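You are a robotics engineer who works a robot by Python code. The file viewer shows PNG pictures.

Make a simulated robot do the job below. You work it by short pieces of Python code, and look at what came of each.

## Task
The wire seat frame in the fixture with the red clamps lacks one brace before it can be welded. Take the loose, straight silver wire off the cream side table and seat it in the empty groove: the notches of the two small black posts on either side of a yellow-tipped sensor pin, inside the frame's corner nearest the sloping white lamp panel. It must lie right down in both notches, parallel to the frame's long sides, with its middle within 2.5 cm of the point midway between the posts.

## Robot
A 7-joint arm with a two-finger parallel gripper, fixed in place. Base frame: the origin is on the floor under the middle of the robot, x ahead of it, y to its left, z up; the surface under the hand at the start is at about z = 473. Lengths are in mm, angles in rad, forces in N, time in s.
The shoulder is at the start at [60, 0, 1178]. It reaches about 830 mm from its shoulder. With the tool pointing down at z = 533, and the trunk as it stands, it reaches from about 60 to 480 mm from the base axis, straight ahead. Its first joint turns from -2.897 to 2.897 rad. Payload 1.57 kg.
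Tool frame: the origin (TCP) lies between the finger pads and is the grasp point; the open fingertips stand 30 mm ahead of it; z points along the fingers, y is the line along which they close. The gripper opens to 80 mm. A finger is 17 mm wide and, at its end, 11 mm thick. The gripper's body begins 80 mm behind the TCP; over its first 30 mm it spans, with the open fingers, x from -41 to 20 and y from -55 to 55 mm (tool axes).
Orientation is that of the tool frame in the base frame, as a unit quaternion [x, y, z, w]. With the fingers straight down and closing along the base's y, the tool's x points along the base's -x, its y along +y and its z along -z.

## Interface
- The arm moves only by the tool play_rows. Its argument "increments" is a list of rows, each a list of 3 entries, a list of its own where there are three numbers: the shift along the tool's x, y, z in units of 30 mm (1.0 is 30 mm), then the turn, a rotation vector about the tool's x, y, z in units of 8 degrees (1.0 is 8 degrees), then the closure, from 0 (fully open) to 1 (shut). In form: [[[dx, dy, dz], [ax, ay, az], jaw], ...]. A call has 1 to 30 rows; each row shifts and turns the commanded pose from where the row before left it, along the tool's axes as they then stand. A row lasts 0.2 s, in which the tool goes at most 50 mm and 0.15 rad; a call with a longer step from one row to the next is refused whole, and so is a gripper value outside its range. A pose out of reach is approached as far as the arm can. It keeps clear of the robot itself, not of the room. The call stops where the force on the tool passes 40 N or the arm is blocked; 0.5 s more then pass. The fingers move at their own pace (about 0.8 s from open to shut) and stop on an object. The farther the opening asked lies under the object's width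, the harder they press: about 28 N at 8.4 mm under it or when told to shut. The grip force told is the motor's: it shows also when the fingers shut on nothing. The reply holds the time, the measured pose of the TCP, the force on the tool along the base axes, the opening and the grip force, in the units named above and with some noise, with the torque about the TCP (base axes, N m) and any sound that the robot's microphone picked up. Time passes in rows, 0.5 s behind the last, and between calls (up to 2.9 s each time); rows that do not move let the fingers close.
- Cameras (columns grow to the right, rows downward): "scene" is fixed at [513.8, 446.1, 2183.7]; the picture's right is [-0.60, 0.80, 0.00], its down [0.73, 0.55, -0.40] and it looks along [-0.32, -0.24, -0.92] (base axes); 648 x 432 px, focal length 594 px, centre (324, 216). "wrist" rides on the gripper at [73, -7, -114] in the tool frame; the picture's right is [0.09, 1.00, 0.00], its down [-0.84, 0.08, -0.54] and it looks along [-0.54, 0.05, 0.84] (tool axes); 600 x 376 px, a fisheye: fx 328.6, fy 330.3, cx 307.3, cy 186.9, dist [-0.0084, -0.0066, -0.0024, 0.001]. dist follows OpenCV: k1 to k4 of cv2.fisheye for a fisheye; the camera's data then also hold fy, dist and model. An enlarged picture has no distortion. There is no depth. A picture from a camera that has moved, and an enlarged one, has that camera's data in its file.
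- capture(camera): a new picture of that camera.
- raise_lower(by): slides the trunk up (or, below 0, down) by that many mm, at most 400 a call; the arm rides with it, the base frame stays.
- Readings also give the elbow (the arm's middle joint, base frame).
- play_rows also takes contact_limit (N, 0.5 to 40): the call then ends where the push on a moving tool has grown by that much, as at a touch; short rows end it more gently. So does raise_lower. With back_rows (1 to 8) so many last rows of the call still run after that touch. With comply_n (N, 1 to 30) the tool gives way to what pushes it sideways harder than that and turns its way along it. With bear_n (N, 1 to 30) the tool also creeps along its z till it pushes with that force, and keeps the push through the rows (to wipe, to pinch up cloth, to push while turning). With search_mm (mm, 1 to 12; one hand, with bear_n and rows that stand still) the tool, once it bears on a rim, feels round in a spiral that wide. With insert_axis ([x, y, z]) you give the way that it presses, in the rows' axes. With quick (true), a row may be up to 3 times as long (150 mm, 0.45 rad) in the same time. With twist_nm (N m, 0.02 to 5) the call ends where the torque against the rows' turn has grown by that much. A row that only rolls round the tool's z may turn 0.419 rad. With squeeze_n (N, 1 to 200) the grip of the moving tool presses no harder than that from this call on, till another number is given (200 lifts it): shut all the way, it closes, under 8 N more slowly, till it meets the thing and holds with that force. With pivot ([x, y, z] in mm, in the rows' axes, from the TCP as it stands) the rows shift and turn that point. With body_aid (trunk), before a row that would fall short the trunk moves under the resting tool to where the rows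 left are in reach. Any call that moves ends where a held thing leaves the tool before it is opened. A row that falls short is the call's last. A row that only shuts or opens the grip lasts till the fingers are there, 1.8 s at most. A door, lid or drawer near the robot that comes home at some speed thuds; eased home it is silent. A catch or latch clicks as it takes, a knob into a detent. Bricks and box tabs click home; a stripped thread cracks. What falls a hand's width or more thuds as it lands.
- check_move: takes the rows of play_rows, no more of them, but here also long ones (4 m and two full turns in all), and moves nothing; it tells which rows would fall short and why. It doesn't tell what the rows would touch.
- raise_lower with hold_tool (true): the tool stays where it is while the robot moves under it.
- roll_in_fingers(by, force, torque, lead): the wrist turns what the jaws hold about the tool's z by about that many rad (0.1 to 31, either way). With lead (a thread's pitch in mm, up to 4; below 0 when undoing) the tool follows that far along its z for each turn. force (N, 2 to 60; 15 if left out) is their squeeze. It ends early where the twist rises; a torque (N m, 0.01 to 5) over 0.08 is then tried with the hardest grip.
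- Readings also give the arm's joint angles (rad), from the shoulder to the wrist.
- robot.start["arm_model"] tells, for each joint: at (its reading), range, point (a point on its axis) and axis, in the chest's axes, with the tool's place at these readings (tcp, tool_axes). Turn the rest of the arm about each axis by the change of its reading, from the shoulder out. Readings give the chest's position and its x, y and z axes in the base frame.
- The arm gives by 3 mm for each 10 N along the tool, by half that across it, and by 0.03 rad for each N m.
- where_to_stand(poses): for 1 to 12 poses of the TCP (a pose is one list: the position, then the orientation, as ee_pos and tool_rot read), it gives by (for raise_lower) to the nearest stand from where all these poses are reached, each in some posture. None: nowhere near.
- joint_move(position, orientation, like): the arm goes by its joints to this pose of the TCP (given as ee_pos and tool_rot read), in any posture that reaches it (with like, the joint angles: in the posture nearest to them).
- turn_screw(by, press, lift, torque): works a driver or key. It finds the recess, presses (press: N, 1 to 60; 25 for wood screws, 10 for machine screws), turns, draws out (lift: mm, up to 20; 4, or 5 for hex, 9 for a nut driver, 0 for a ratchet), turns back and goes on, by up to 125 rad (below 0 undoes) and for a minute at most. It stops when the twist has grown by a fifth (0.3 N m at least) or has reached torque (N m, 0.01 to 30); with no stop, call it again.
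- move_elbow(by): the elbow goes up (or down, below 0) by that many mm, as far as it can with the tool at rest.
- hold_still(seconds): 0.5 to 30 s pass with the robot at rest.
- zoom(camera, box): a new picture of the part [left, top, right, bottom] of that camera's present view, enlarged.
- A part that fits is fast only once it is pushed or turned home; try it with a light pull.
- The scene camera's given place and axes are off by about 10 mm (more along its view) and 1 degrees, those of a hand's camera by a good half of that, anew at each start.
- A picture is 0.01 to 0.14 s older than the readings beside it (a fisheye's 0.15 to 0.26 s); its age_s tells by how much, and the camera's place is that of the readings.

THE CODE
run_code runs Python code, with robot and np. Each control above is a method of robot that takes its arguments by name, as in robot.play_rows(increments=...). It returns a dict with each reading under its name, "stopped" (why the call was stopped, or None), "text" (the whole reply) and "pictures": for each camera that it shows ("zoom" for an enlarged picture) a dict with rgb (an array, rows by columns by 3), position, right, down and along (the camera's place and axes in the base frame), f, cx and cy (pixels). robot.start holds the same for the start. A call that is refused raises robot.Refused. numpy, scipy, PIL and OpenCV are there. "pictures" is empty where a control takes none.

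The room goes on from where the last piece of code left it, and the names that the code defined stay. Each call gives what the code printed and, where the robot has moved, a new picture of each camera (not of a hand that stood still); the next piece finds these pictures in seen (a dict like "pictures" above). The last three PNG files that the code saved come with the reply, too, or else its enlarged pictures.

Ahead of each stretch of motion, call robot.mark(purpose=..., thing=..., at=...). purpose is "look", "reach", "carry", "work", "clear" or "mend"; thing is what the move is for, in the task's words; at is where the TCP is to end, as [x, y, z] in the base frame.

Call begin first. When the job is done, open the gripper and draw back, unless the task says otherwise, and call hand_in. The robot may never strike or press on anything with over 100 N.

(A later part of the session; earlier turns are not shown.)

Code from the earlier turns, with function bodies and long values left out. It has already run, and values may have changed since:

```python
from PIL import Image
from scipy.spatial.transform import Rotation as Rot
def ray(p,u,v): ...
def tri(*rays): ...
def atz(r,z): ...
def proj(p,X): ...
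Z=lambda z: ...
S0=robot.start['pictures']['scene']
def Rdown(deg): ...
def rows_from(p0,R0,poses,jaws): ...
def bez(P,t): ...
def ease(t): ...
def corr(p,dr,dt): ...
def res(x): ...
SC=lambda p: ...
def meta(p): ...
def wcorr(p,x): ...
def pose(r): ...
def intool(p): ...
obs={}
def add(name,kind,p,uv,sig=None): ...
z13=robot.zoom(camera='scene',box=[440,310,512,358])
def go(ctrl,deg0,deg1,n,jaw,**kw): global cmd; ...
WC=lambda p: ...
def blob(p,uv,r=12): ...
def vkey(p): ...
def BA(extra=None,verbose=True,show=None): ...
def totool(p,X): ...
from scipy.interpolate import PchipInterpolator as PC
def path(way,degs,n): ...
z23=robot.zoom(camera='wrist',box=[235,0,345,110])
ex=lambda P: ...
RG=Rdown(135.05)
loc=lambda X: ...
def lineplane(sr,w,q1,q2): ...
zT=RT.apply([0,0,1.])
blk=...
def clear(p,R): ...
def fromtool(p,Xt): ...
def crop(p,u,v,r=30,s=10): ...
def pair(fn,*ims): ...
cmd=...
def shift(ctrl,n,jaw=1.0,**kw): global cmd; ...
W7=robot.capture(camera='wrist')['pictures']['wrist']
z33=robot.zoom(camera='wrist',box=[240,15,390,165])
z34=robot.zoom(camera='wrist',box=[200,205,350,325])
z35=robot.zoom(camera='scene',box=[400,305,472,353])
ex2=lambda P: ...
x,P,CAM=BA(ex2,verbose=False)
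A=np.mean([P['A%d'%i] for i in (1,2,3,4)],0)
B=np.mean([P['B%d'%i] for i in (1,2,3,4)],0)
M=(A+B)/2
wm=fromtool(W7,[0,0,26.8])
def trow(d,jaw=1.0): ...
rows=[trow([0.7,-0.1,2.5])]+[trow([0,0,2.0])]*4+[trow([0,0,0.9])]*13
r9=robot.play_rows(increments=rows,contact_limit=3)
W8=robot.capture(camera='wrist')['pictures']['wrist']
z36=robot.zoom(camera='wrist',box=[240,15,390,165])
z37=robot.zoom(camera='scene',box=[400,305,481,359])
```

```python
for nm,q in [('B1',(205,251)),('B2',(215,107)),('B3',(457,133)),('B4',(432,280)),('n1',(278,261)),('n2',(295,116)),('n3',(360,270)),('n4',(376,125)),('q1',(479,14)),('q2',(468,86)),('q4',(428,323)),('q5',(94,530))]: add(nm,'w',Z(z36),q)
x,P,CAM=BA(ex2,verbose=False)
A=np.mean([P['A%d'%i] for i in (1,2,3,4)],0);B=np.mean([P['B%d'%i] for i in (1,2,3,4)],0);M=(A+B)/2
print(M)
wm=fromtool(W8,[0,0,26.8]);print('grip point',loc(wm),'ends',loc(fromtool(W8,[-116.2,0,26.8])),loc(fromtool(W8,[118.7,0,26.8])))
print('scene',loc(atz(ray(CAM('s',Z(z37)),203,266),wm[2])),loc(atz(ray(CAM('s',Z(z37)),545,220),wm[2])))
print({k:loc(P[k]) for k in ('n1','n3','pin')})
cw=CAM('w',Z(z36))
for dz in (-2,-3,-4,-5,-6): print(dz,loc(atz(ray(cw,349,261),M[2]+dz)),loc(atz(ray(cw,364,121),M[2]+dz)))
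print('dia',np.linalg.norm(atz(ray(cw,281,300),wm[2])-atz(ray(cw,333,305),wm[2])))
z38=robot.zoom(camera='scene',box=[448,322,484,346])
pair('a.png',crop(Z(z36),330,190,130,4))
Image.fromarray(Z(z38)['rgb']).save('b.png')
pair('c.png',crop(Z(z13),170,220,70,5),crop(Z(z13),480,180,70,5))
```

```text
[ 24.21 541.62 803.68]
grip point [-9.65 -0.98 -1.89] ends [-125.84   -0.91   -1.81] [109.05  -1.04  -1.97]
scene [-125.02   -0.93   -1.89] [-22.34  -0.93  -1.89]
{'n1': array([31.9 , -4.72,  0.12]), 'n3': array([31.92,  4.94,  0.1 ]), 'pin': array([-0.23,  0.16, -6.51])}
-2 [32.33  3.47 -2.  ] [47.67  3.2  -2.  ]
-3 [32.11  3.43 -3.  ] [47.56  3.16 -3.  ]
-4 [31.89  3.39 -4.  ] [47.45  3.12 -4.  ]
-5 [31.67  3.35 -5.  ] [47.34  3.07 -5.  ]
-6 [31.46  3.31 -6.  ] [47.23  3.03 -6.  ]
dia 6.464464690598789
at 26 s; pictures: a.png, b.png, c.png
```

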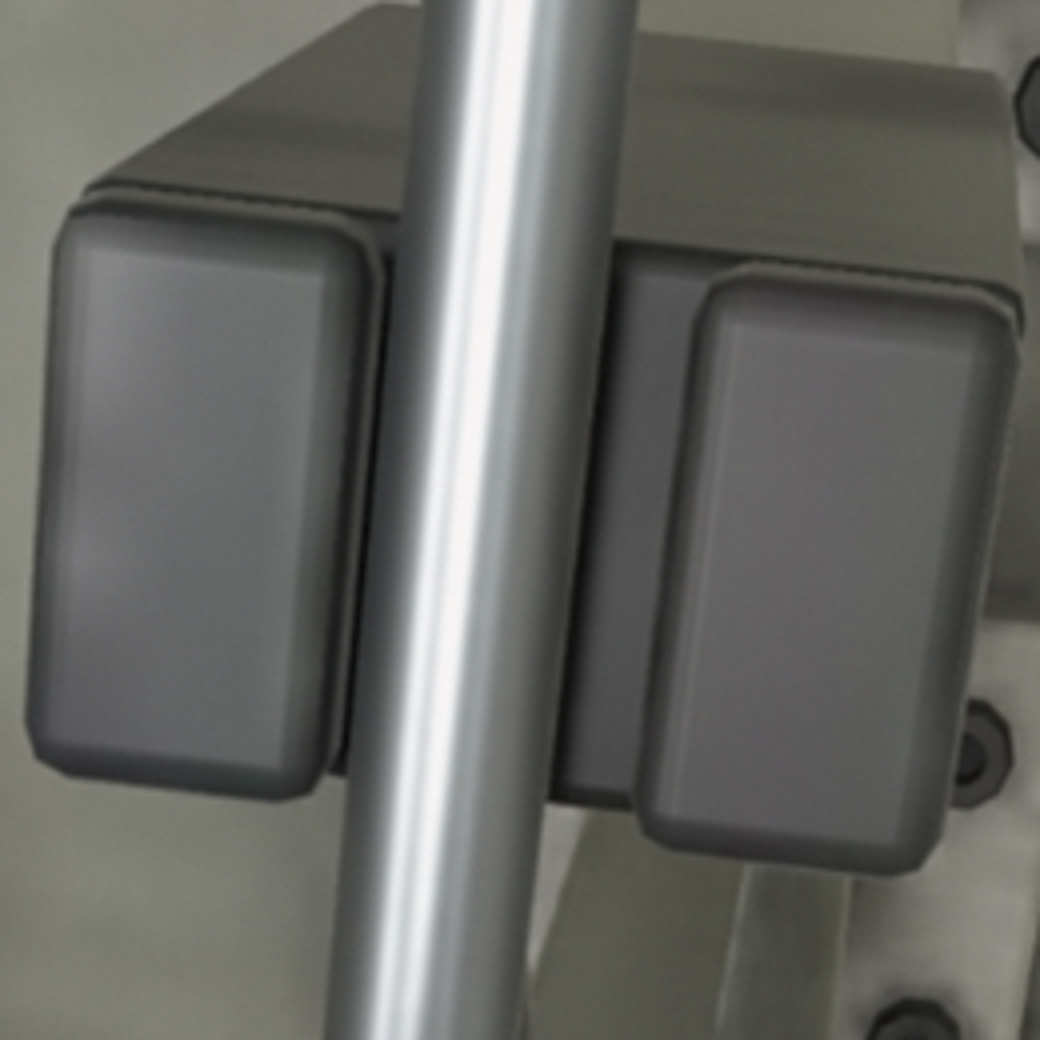

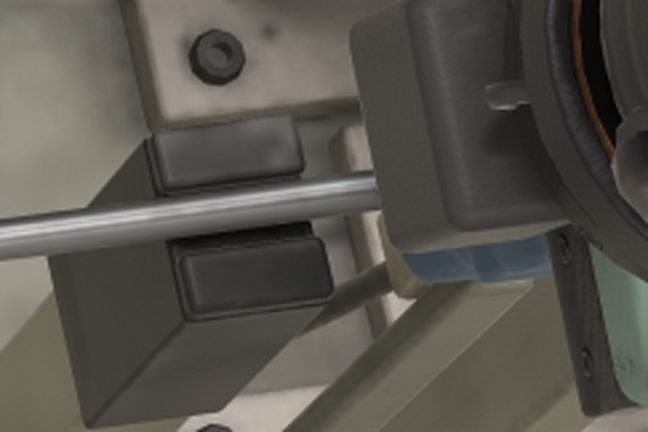

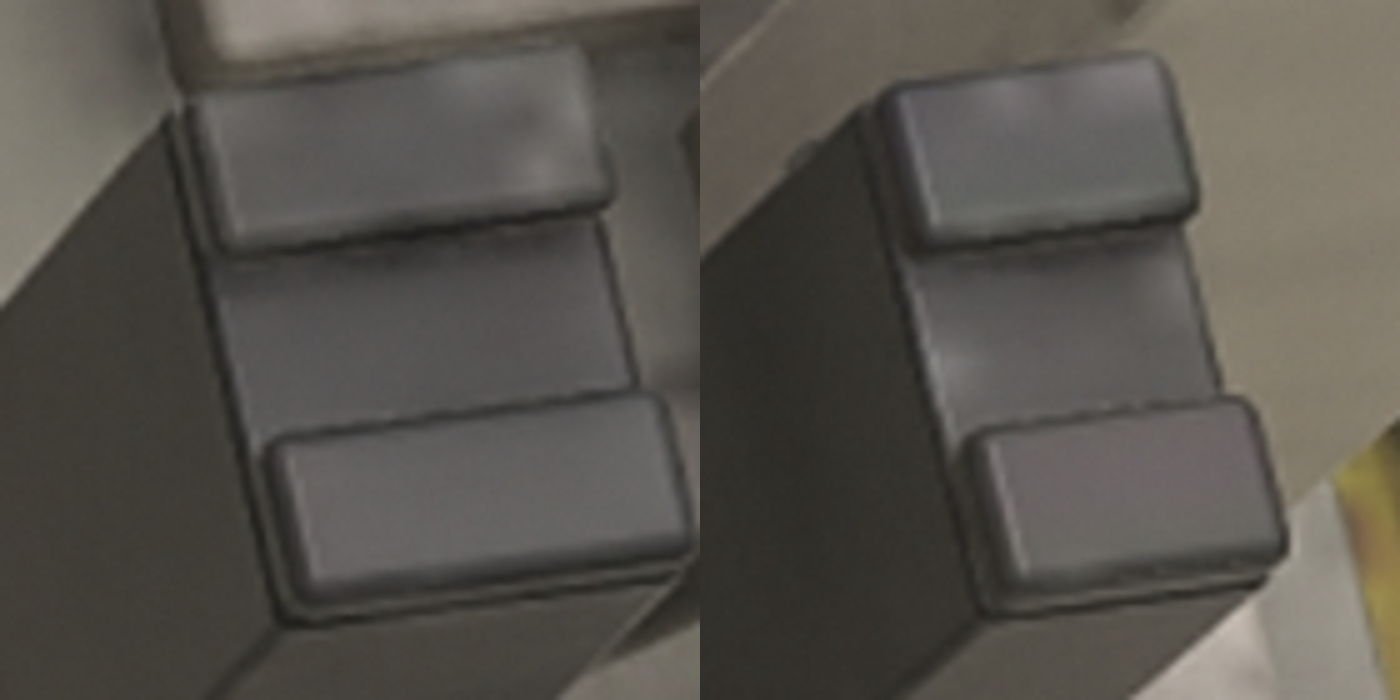

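```python
cmd=(cmd[0]+RG.apply([0.7,-0.1,15.3]),cmd[1]);print(cmd[0],loc(cmd[0]))
unl=lambda a,l,h:M+RG.apply([a,l,-h])
l0=loc(cmd[0])
way=np.array([cmd[0],unl(l0[0],l0[1]+3,l0[2]+14),unl(-7,19,70),unl(0,31,140),unl(8,35,200),unl(12,35,245)]);tl=[8,8,8,7.5,3,0]
s=np.r_[0,np.cumsum(np.linalg.norm(np.diff(way,axis=0),axis=1))];f=PC(s/s[-1],np.c_[way,tl]);n=11
v=np.minimum(1,np.minimum(np.arange(1,n+1)/4,np.arange(n,0,-1)/3));T=np.cumsum(v)/v.sum()
poses=[(f(t)[:3],RG*Rot.from_rotvec([np.radians(f(t)[3]),0,0])) for t in T]
jaws=[0.82,0.82]+list(np.linspace(0.75,0,n-2))
def fclear(p,R,j):
    L=R.inv().apply(blk-p);hw=40*(1-j)+18;lo=np.array([-15,-hw,-80]);hi=np.array([15,hw,30])
    return np.linalg.norm(np.maximum(0,np.maximum(lo-L,L-hi)),axis=1).min()
print([round(clear(*q)) for q in poses],[round(fclear(*q,j)) for q,j in zip(poses,jaws)])
rows=[[[0,0,0],[0,0,0],0.82]]*2+rows_from(*cmd,poses,jaws)
print(robot.check_move(increments=rows)['text'])
cs=CAM('s',S0);p,R=poses[-1]
print([proj(cs,p+R.apply(q)) for q in [(0,50,30),(0,-50,30),(0,55,-90),(-45,0,-100)]],proj(cs,unl(109,0,-2)),proj(cs,unl(40,0,-2)))
```

```text
[ 33.78 536.66 826.59] [-10.28   3.25  22.91]
[9, 10, 15, 18, 19, 22, 32, 52, 75, 91, 99] [88, 78, 64, 47, 40, 37, 34, 32, 31, 30, 29]
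every row is in reach
[array([519.99, 347.06]), array([506.79, 298.34]), array([541.2 , 335.43]), array([510.13, 307.33])] [522.34 325.61] [493.96 329.43]
at 26 s; pictures: scene, wrist
```

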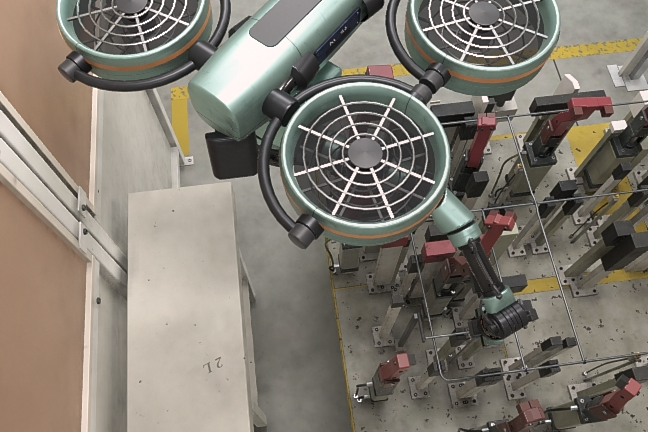

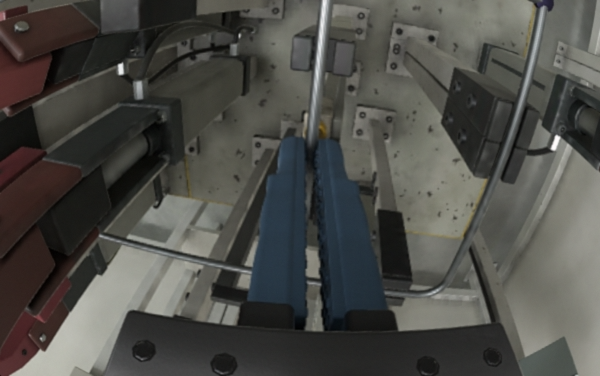

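```python
for r in rows[:4]: r[2]=0.8
robot.mark(purpose='clear',thing='loose silver wire',at=poses[-1][0].tolist())
r10=robot.play_rows(increments=rows);print(r10['text']);cmd=poses[-1]
W9=robot.capture(camera='wrist')['pictures']['wrist']
z39=robot.zoom(camera='wrist',box=[190,0,390,200])
z40=robot.zoom(camera='scene',box=[405,285,549,381])
z41=robot.zoom(camera='scene',box=[400,305,481,359])
```

```text
t: 28.9
ee_pos: [38.2, 575.9, 1051.6]
tool_rot: [0.383, 0.924, -0.001, -0.001]
contact_force: [-0.2, 0.1, -0.3]
ft_torque: [0.0, 0.03, -0.02]
opening: 79.9
gripper_force: 0.1
joint angles: [-1.939, 1.883, 1.943, 0.702, -2.051, -1.583, 2.077]
elbow: [-16.4, 283.0, 1259.7]
joints allow a turn about the tool's z of: [0.873, -5.236]
trunk travel left (down, up): [-553.0, 437.0]
chest position: [0.2, -0.1, 1178.4]
chest axes: [[1.0, 0.0, -0.0001], [0.0, 1.0, 0.0], [0.0001, 0.0, 1.0]]
at 29 s; pictures: scene, wrist, 094_zoom.png, 095_zoom.png, 096_zoom.png
```

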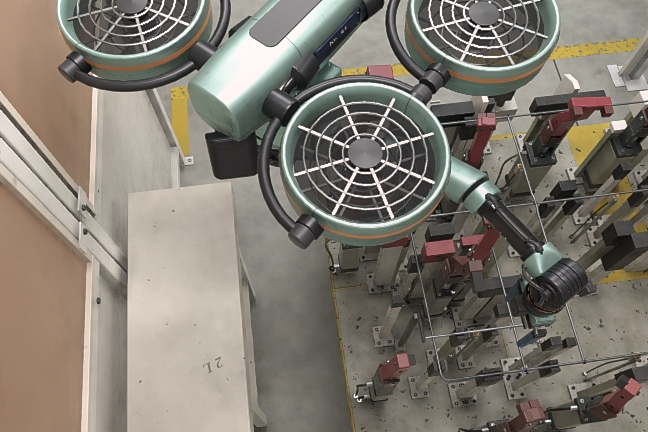

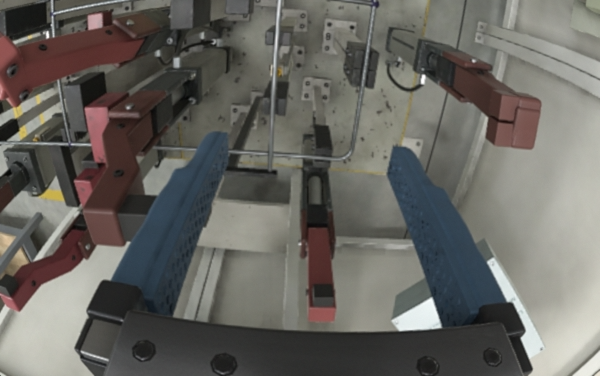

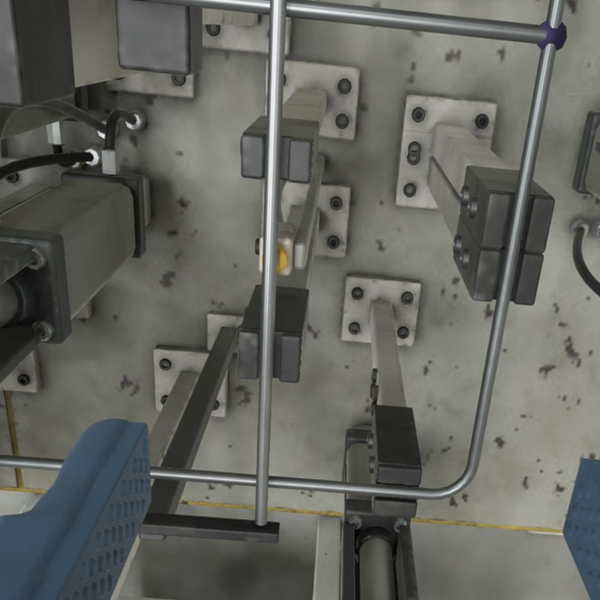

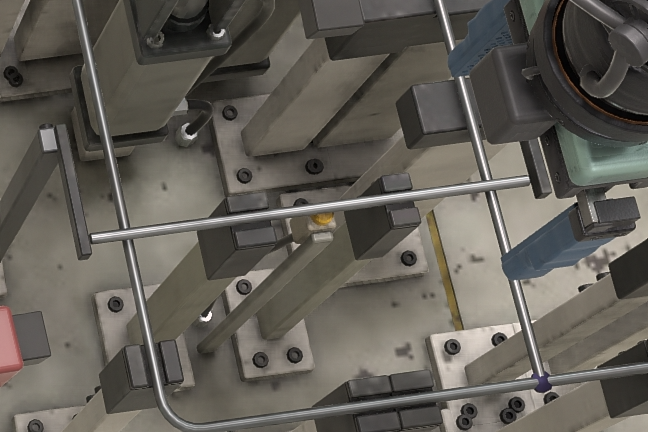

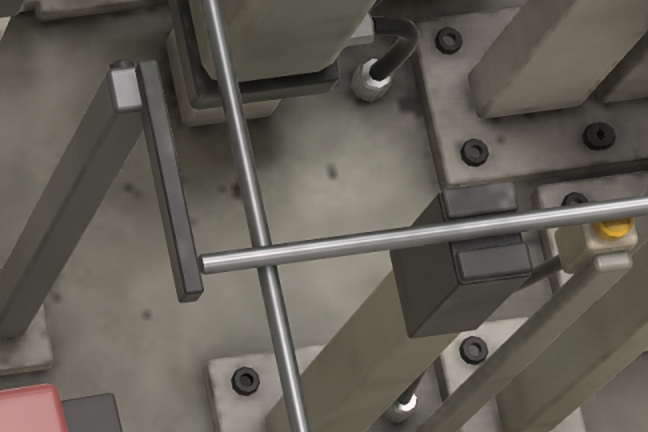

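```python
robot.hold_still(seconds=1.5)
z42=robot.zoom(camera='scene',box=[405,285,549,381]);z43=robot.zoom(camera='scene',box=[455,302,536,356]);z44=robot.zoom(camera='wrist',box=[220,0,340,120])
cs=CAM('s',Z(z40));e1,e2=atz(ray(cs,92,238.5),M[2]-2),atz(ray(cs,528,181.5),M[2]-2)
print(loc(e1),loc(e2),loc((e1+e2)/2),np.linalg.norm(e1-e2),np.degrees(np.arctan2(*(e2-e1)[[1,0]])))
a_,b_=atz(ray(cs,210,426),M[2]-8),atz(ray(cs,645,368),M[2]-8);print('frame',np.degrees(np.arctan2(*(b_-a_)[[1,0]])))
cw=CAM('w',Z(z39));print([loc(lineplane(ray(cs,*q),cw,(278.5,5),(261.5,515))) for q in [(92,238.5),(528,181.5)]])
```

```text
[-124.71   -1.51   -2.  ] [109.1   -0.66  -2.  ] [-7.8  -1.08 -2.  ] 233.8165559735513 134.8421796169705
frame 134.74633986260775
[array([-125.88,   -0.34,    3.72]), array([109.36,  -0.8 ,  -2.68])]
at 30 s; pictures: scene, wrist, 099_zoom.png, 100_zoom.png, 101_zoom.png
```

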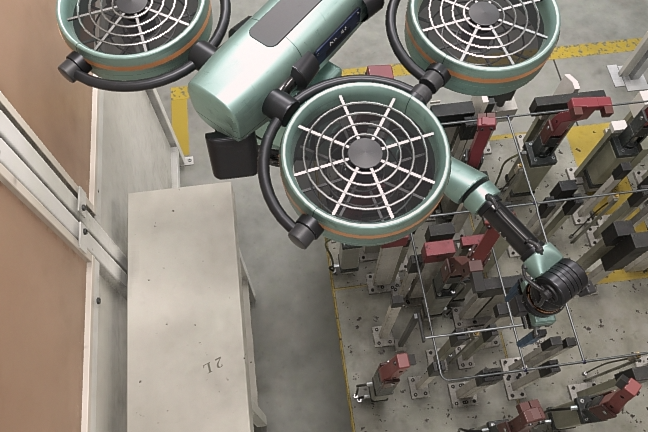

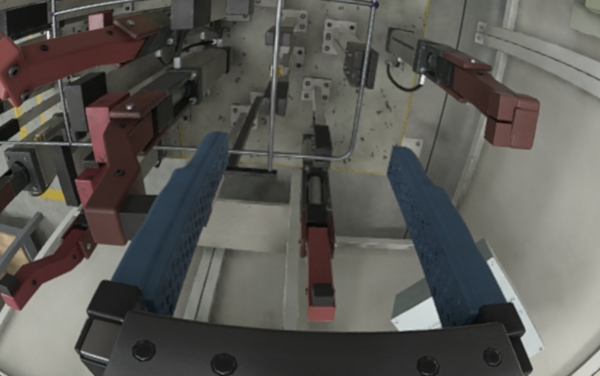

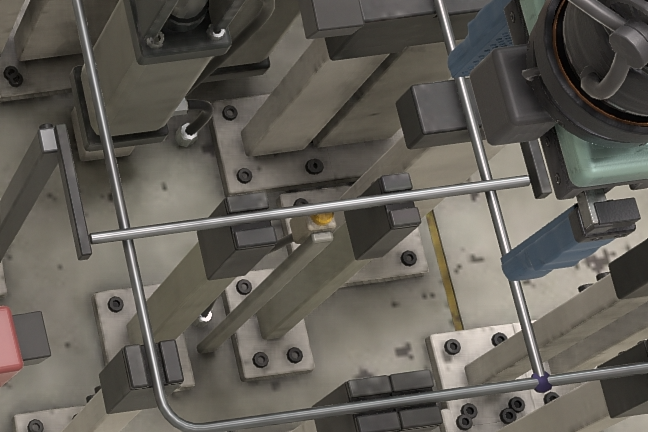

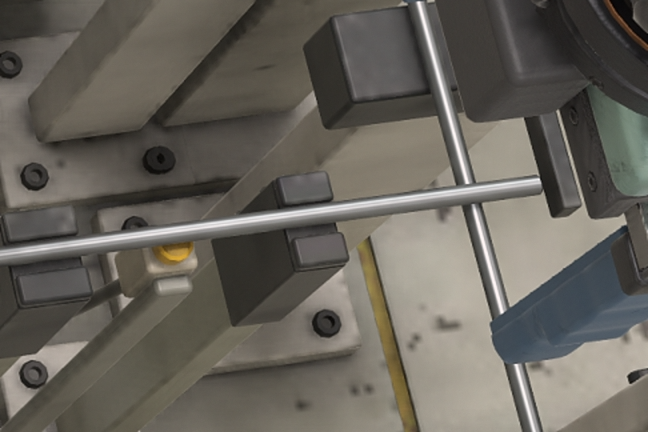

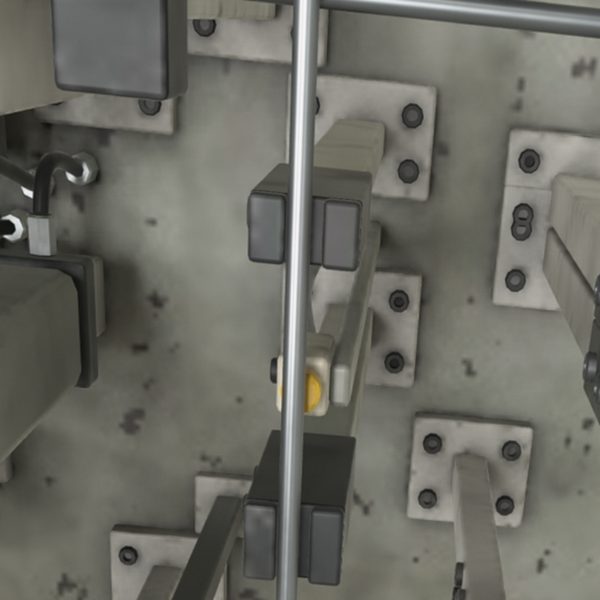

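```python
z45=robot.zoom(camera='wrist',box=[215,120,305,210])
for nm,q in [('B1',(247,261)),('B2',(249,190)),('B3',(362,201)),('B4',(357,271)),('A1',(244,577)),('A2',(246,502)),('A3',(343,508)),('A4',(338,585)),('q1',(413,116)),('q2',(408,171)),('q3',(399,301)),('q4',(394,362)),('q5',(128,554))]: add(nm,'w',Z(z44),q)
x,P,CAM=BA(ex2,verbose=False)
A=np.mean([P['A%d'%i] for i in (1,2,3,4)],0);B=np.mean([P['B%d'%i] for i in (1,2,3,4)],0);M=(A+B)/2
cs=CAM('s',Z(z40));q=dict(meta(Z(z39)));q.update({k:Z(z44)[k] for k in('position','right','down','along')})
X,e=tri(ray(cs,92,238.5),ray(CAM('w',q),261.5,523));print('far end',loc(X),e)
cw=CAM('w',Z(z44));cs=CAM('s',Z(z43))
print('at posts',[loc(lineplane(ray(cs,*u),cw,(307,10),(287.5,595))) for u in [(45,249.5),(308,215)]])
print('expected far end px',proj(CAM('w',Z(z45)),unl(-125.3,-1.3,-2)))
```

```text
far end [-125.16   -0.93    0.34] [0.06779266919890634, 0.06779266919872282]
at posts [array([-41.31,  -0.82,   2.28]), array([38.77, -1.17, -0.56])]
expected far end px [377.47 336.72]
at 30 s; pictures: 103_zoom.png
```

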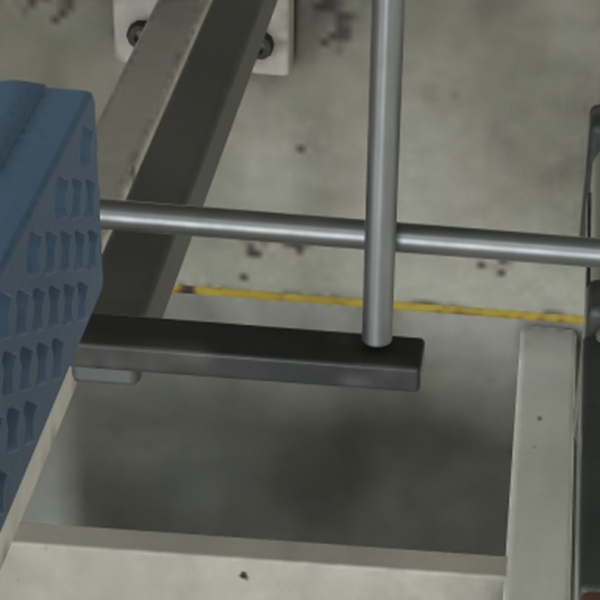

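Request:
hand_in()

```text
Handed in.
```

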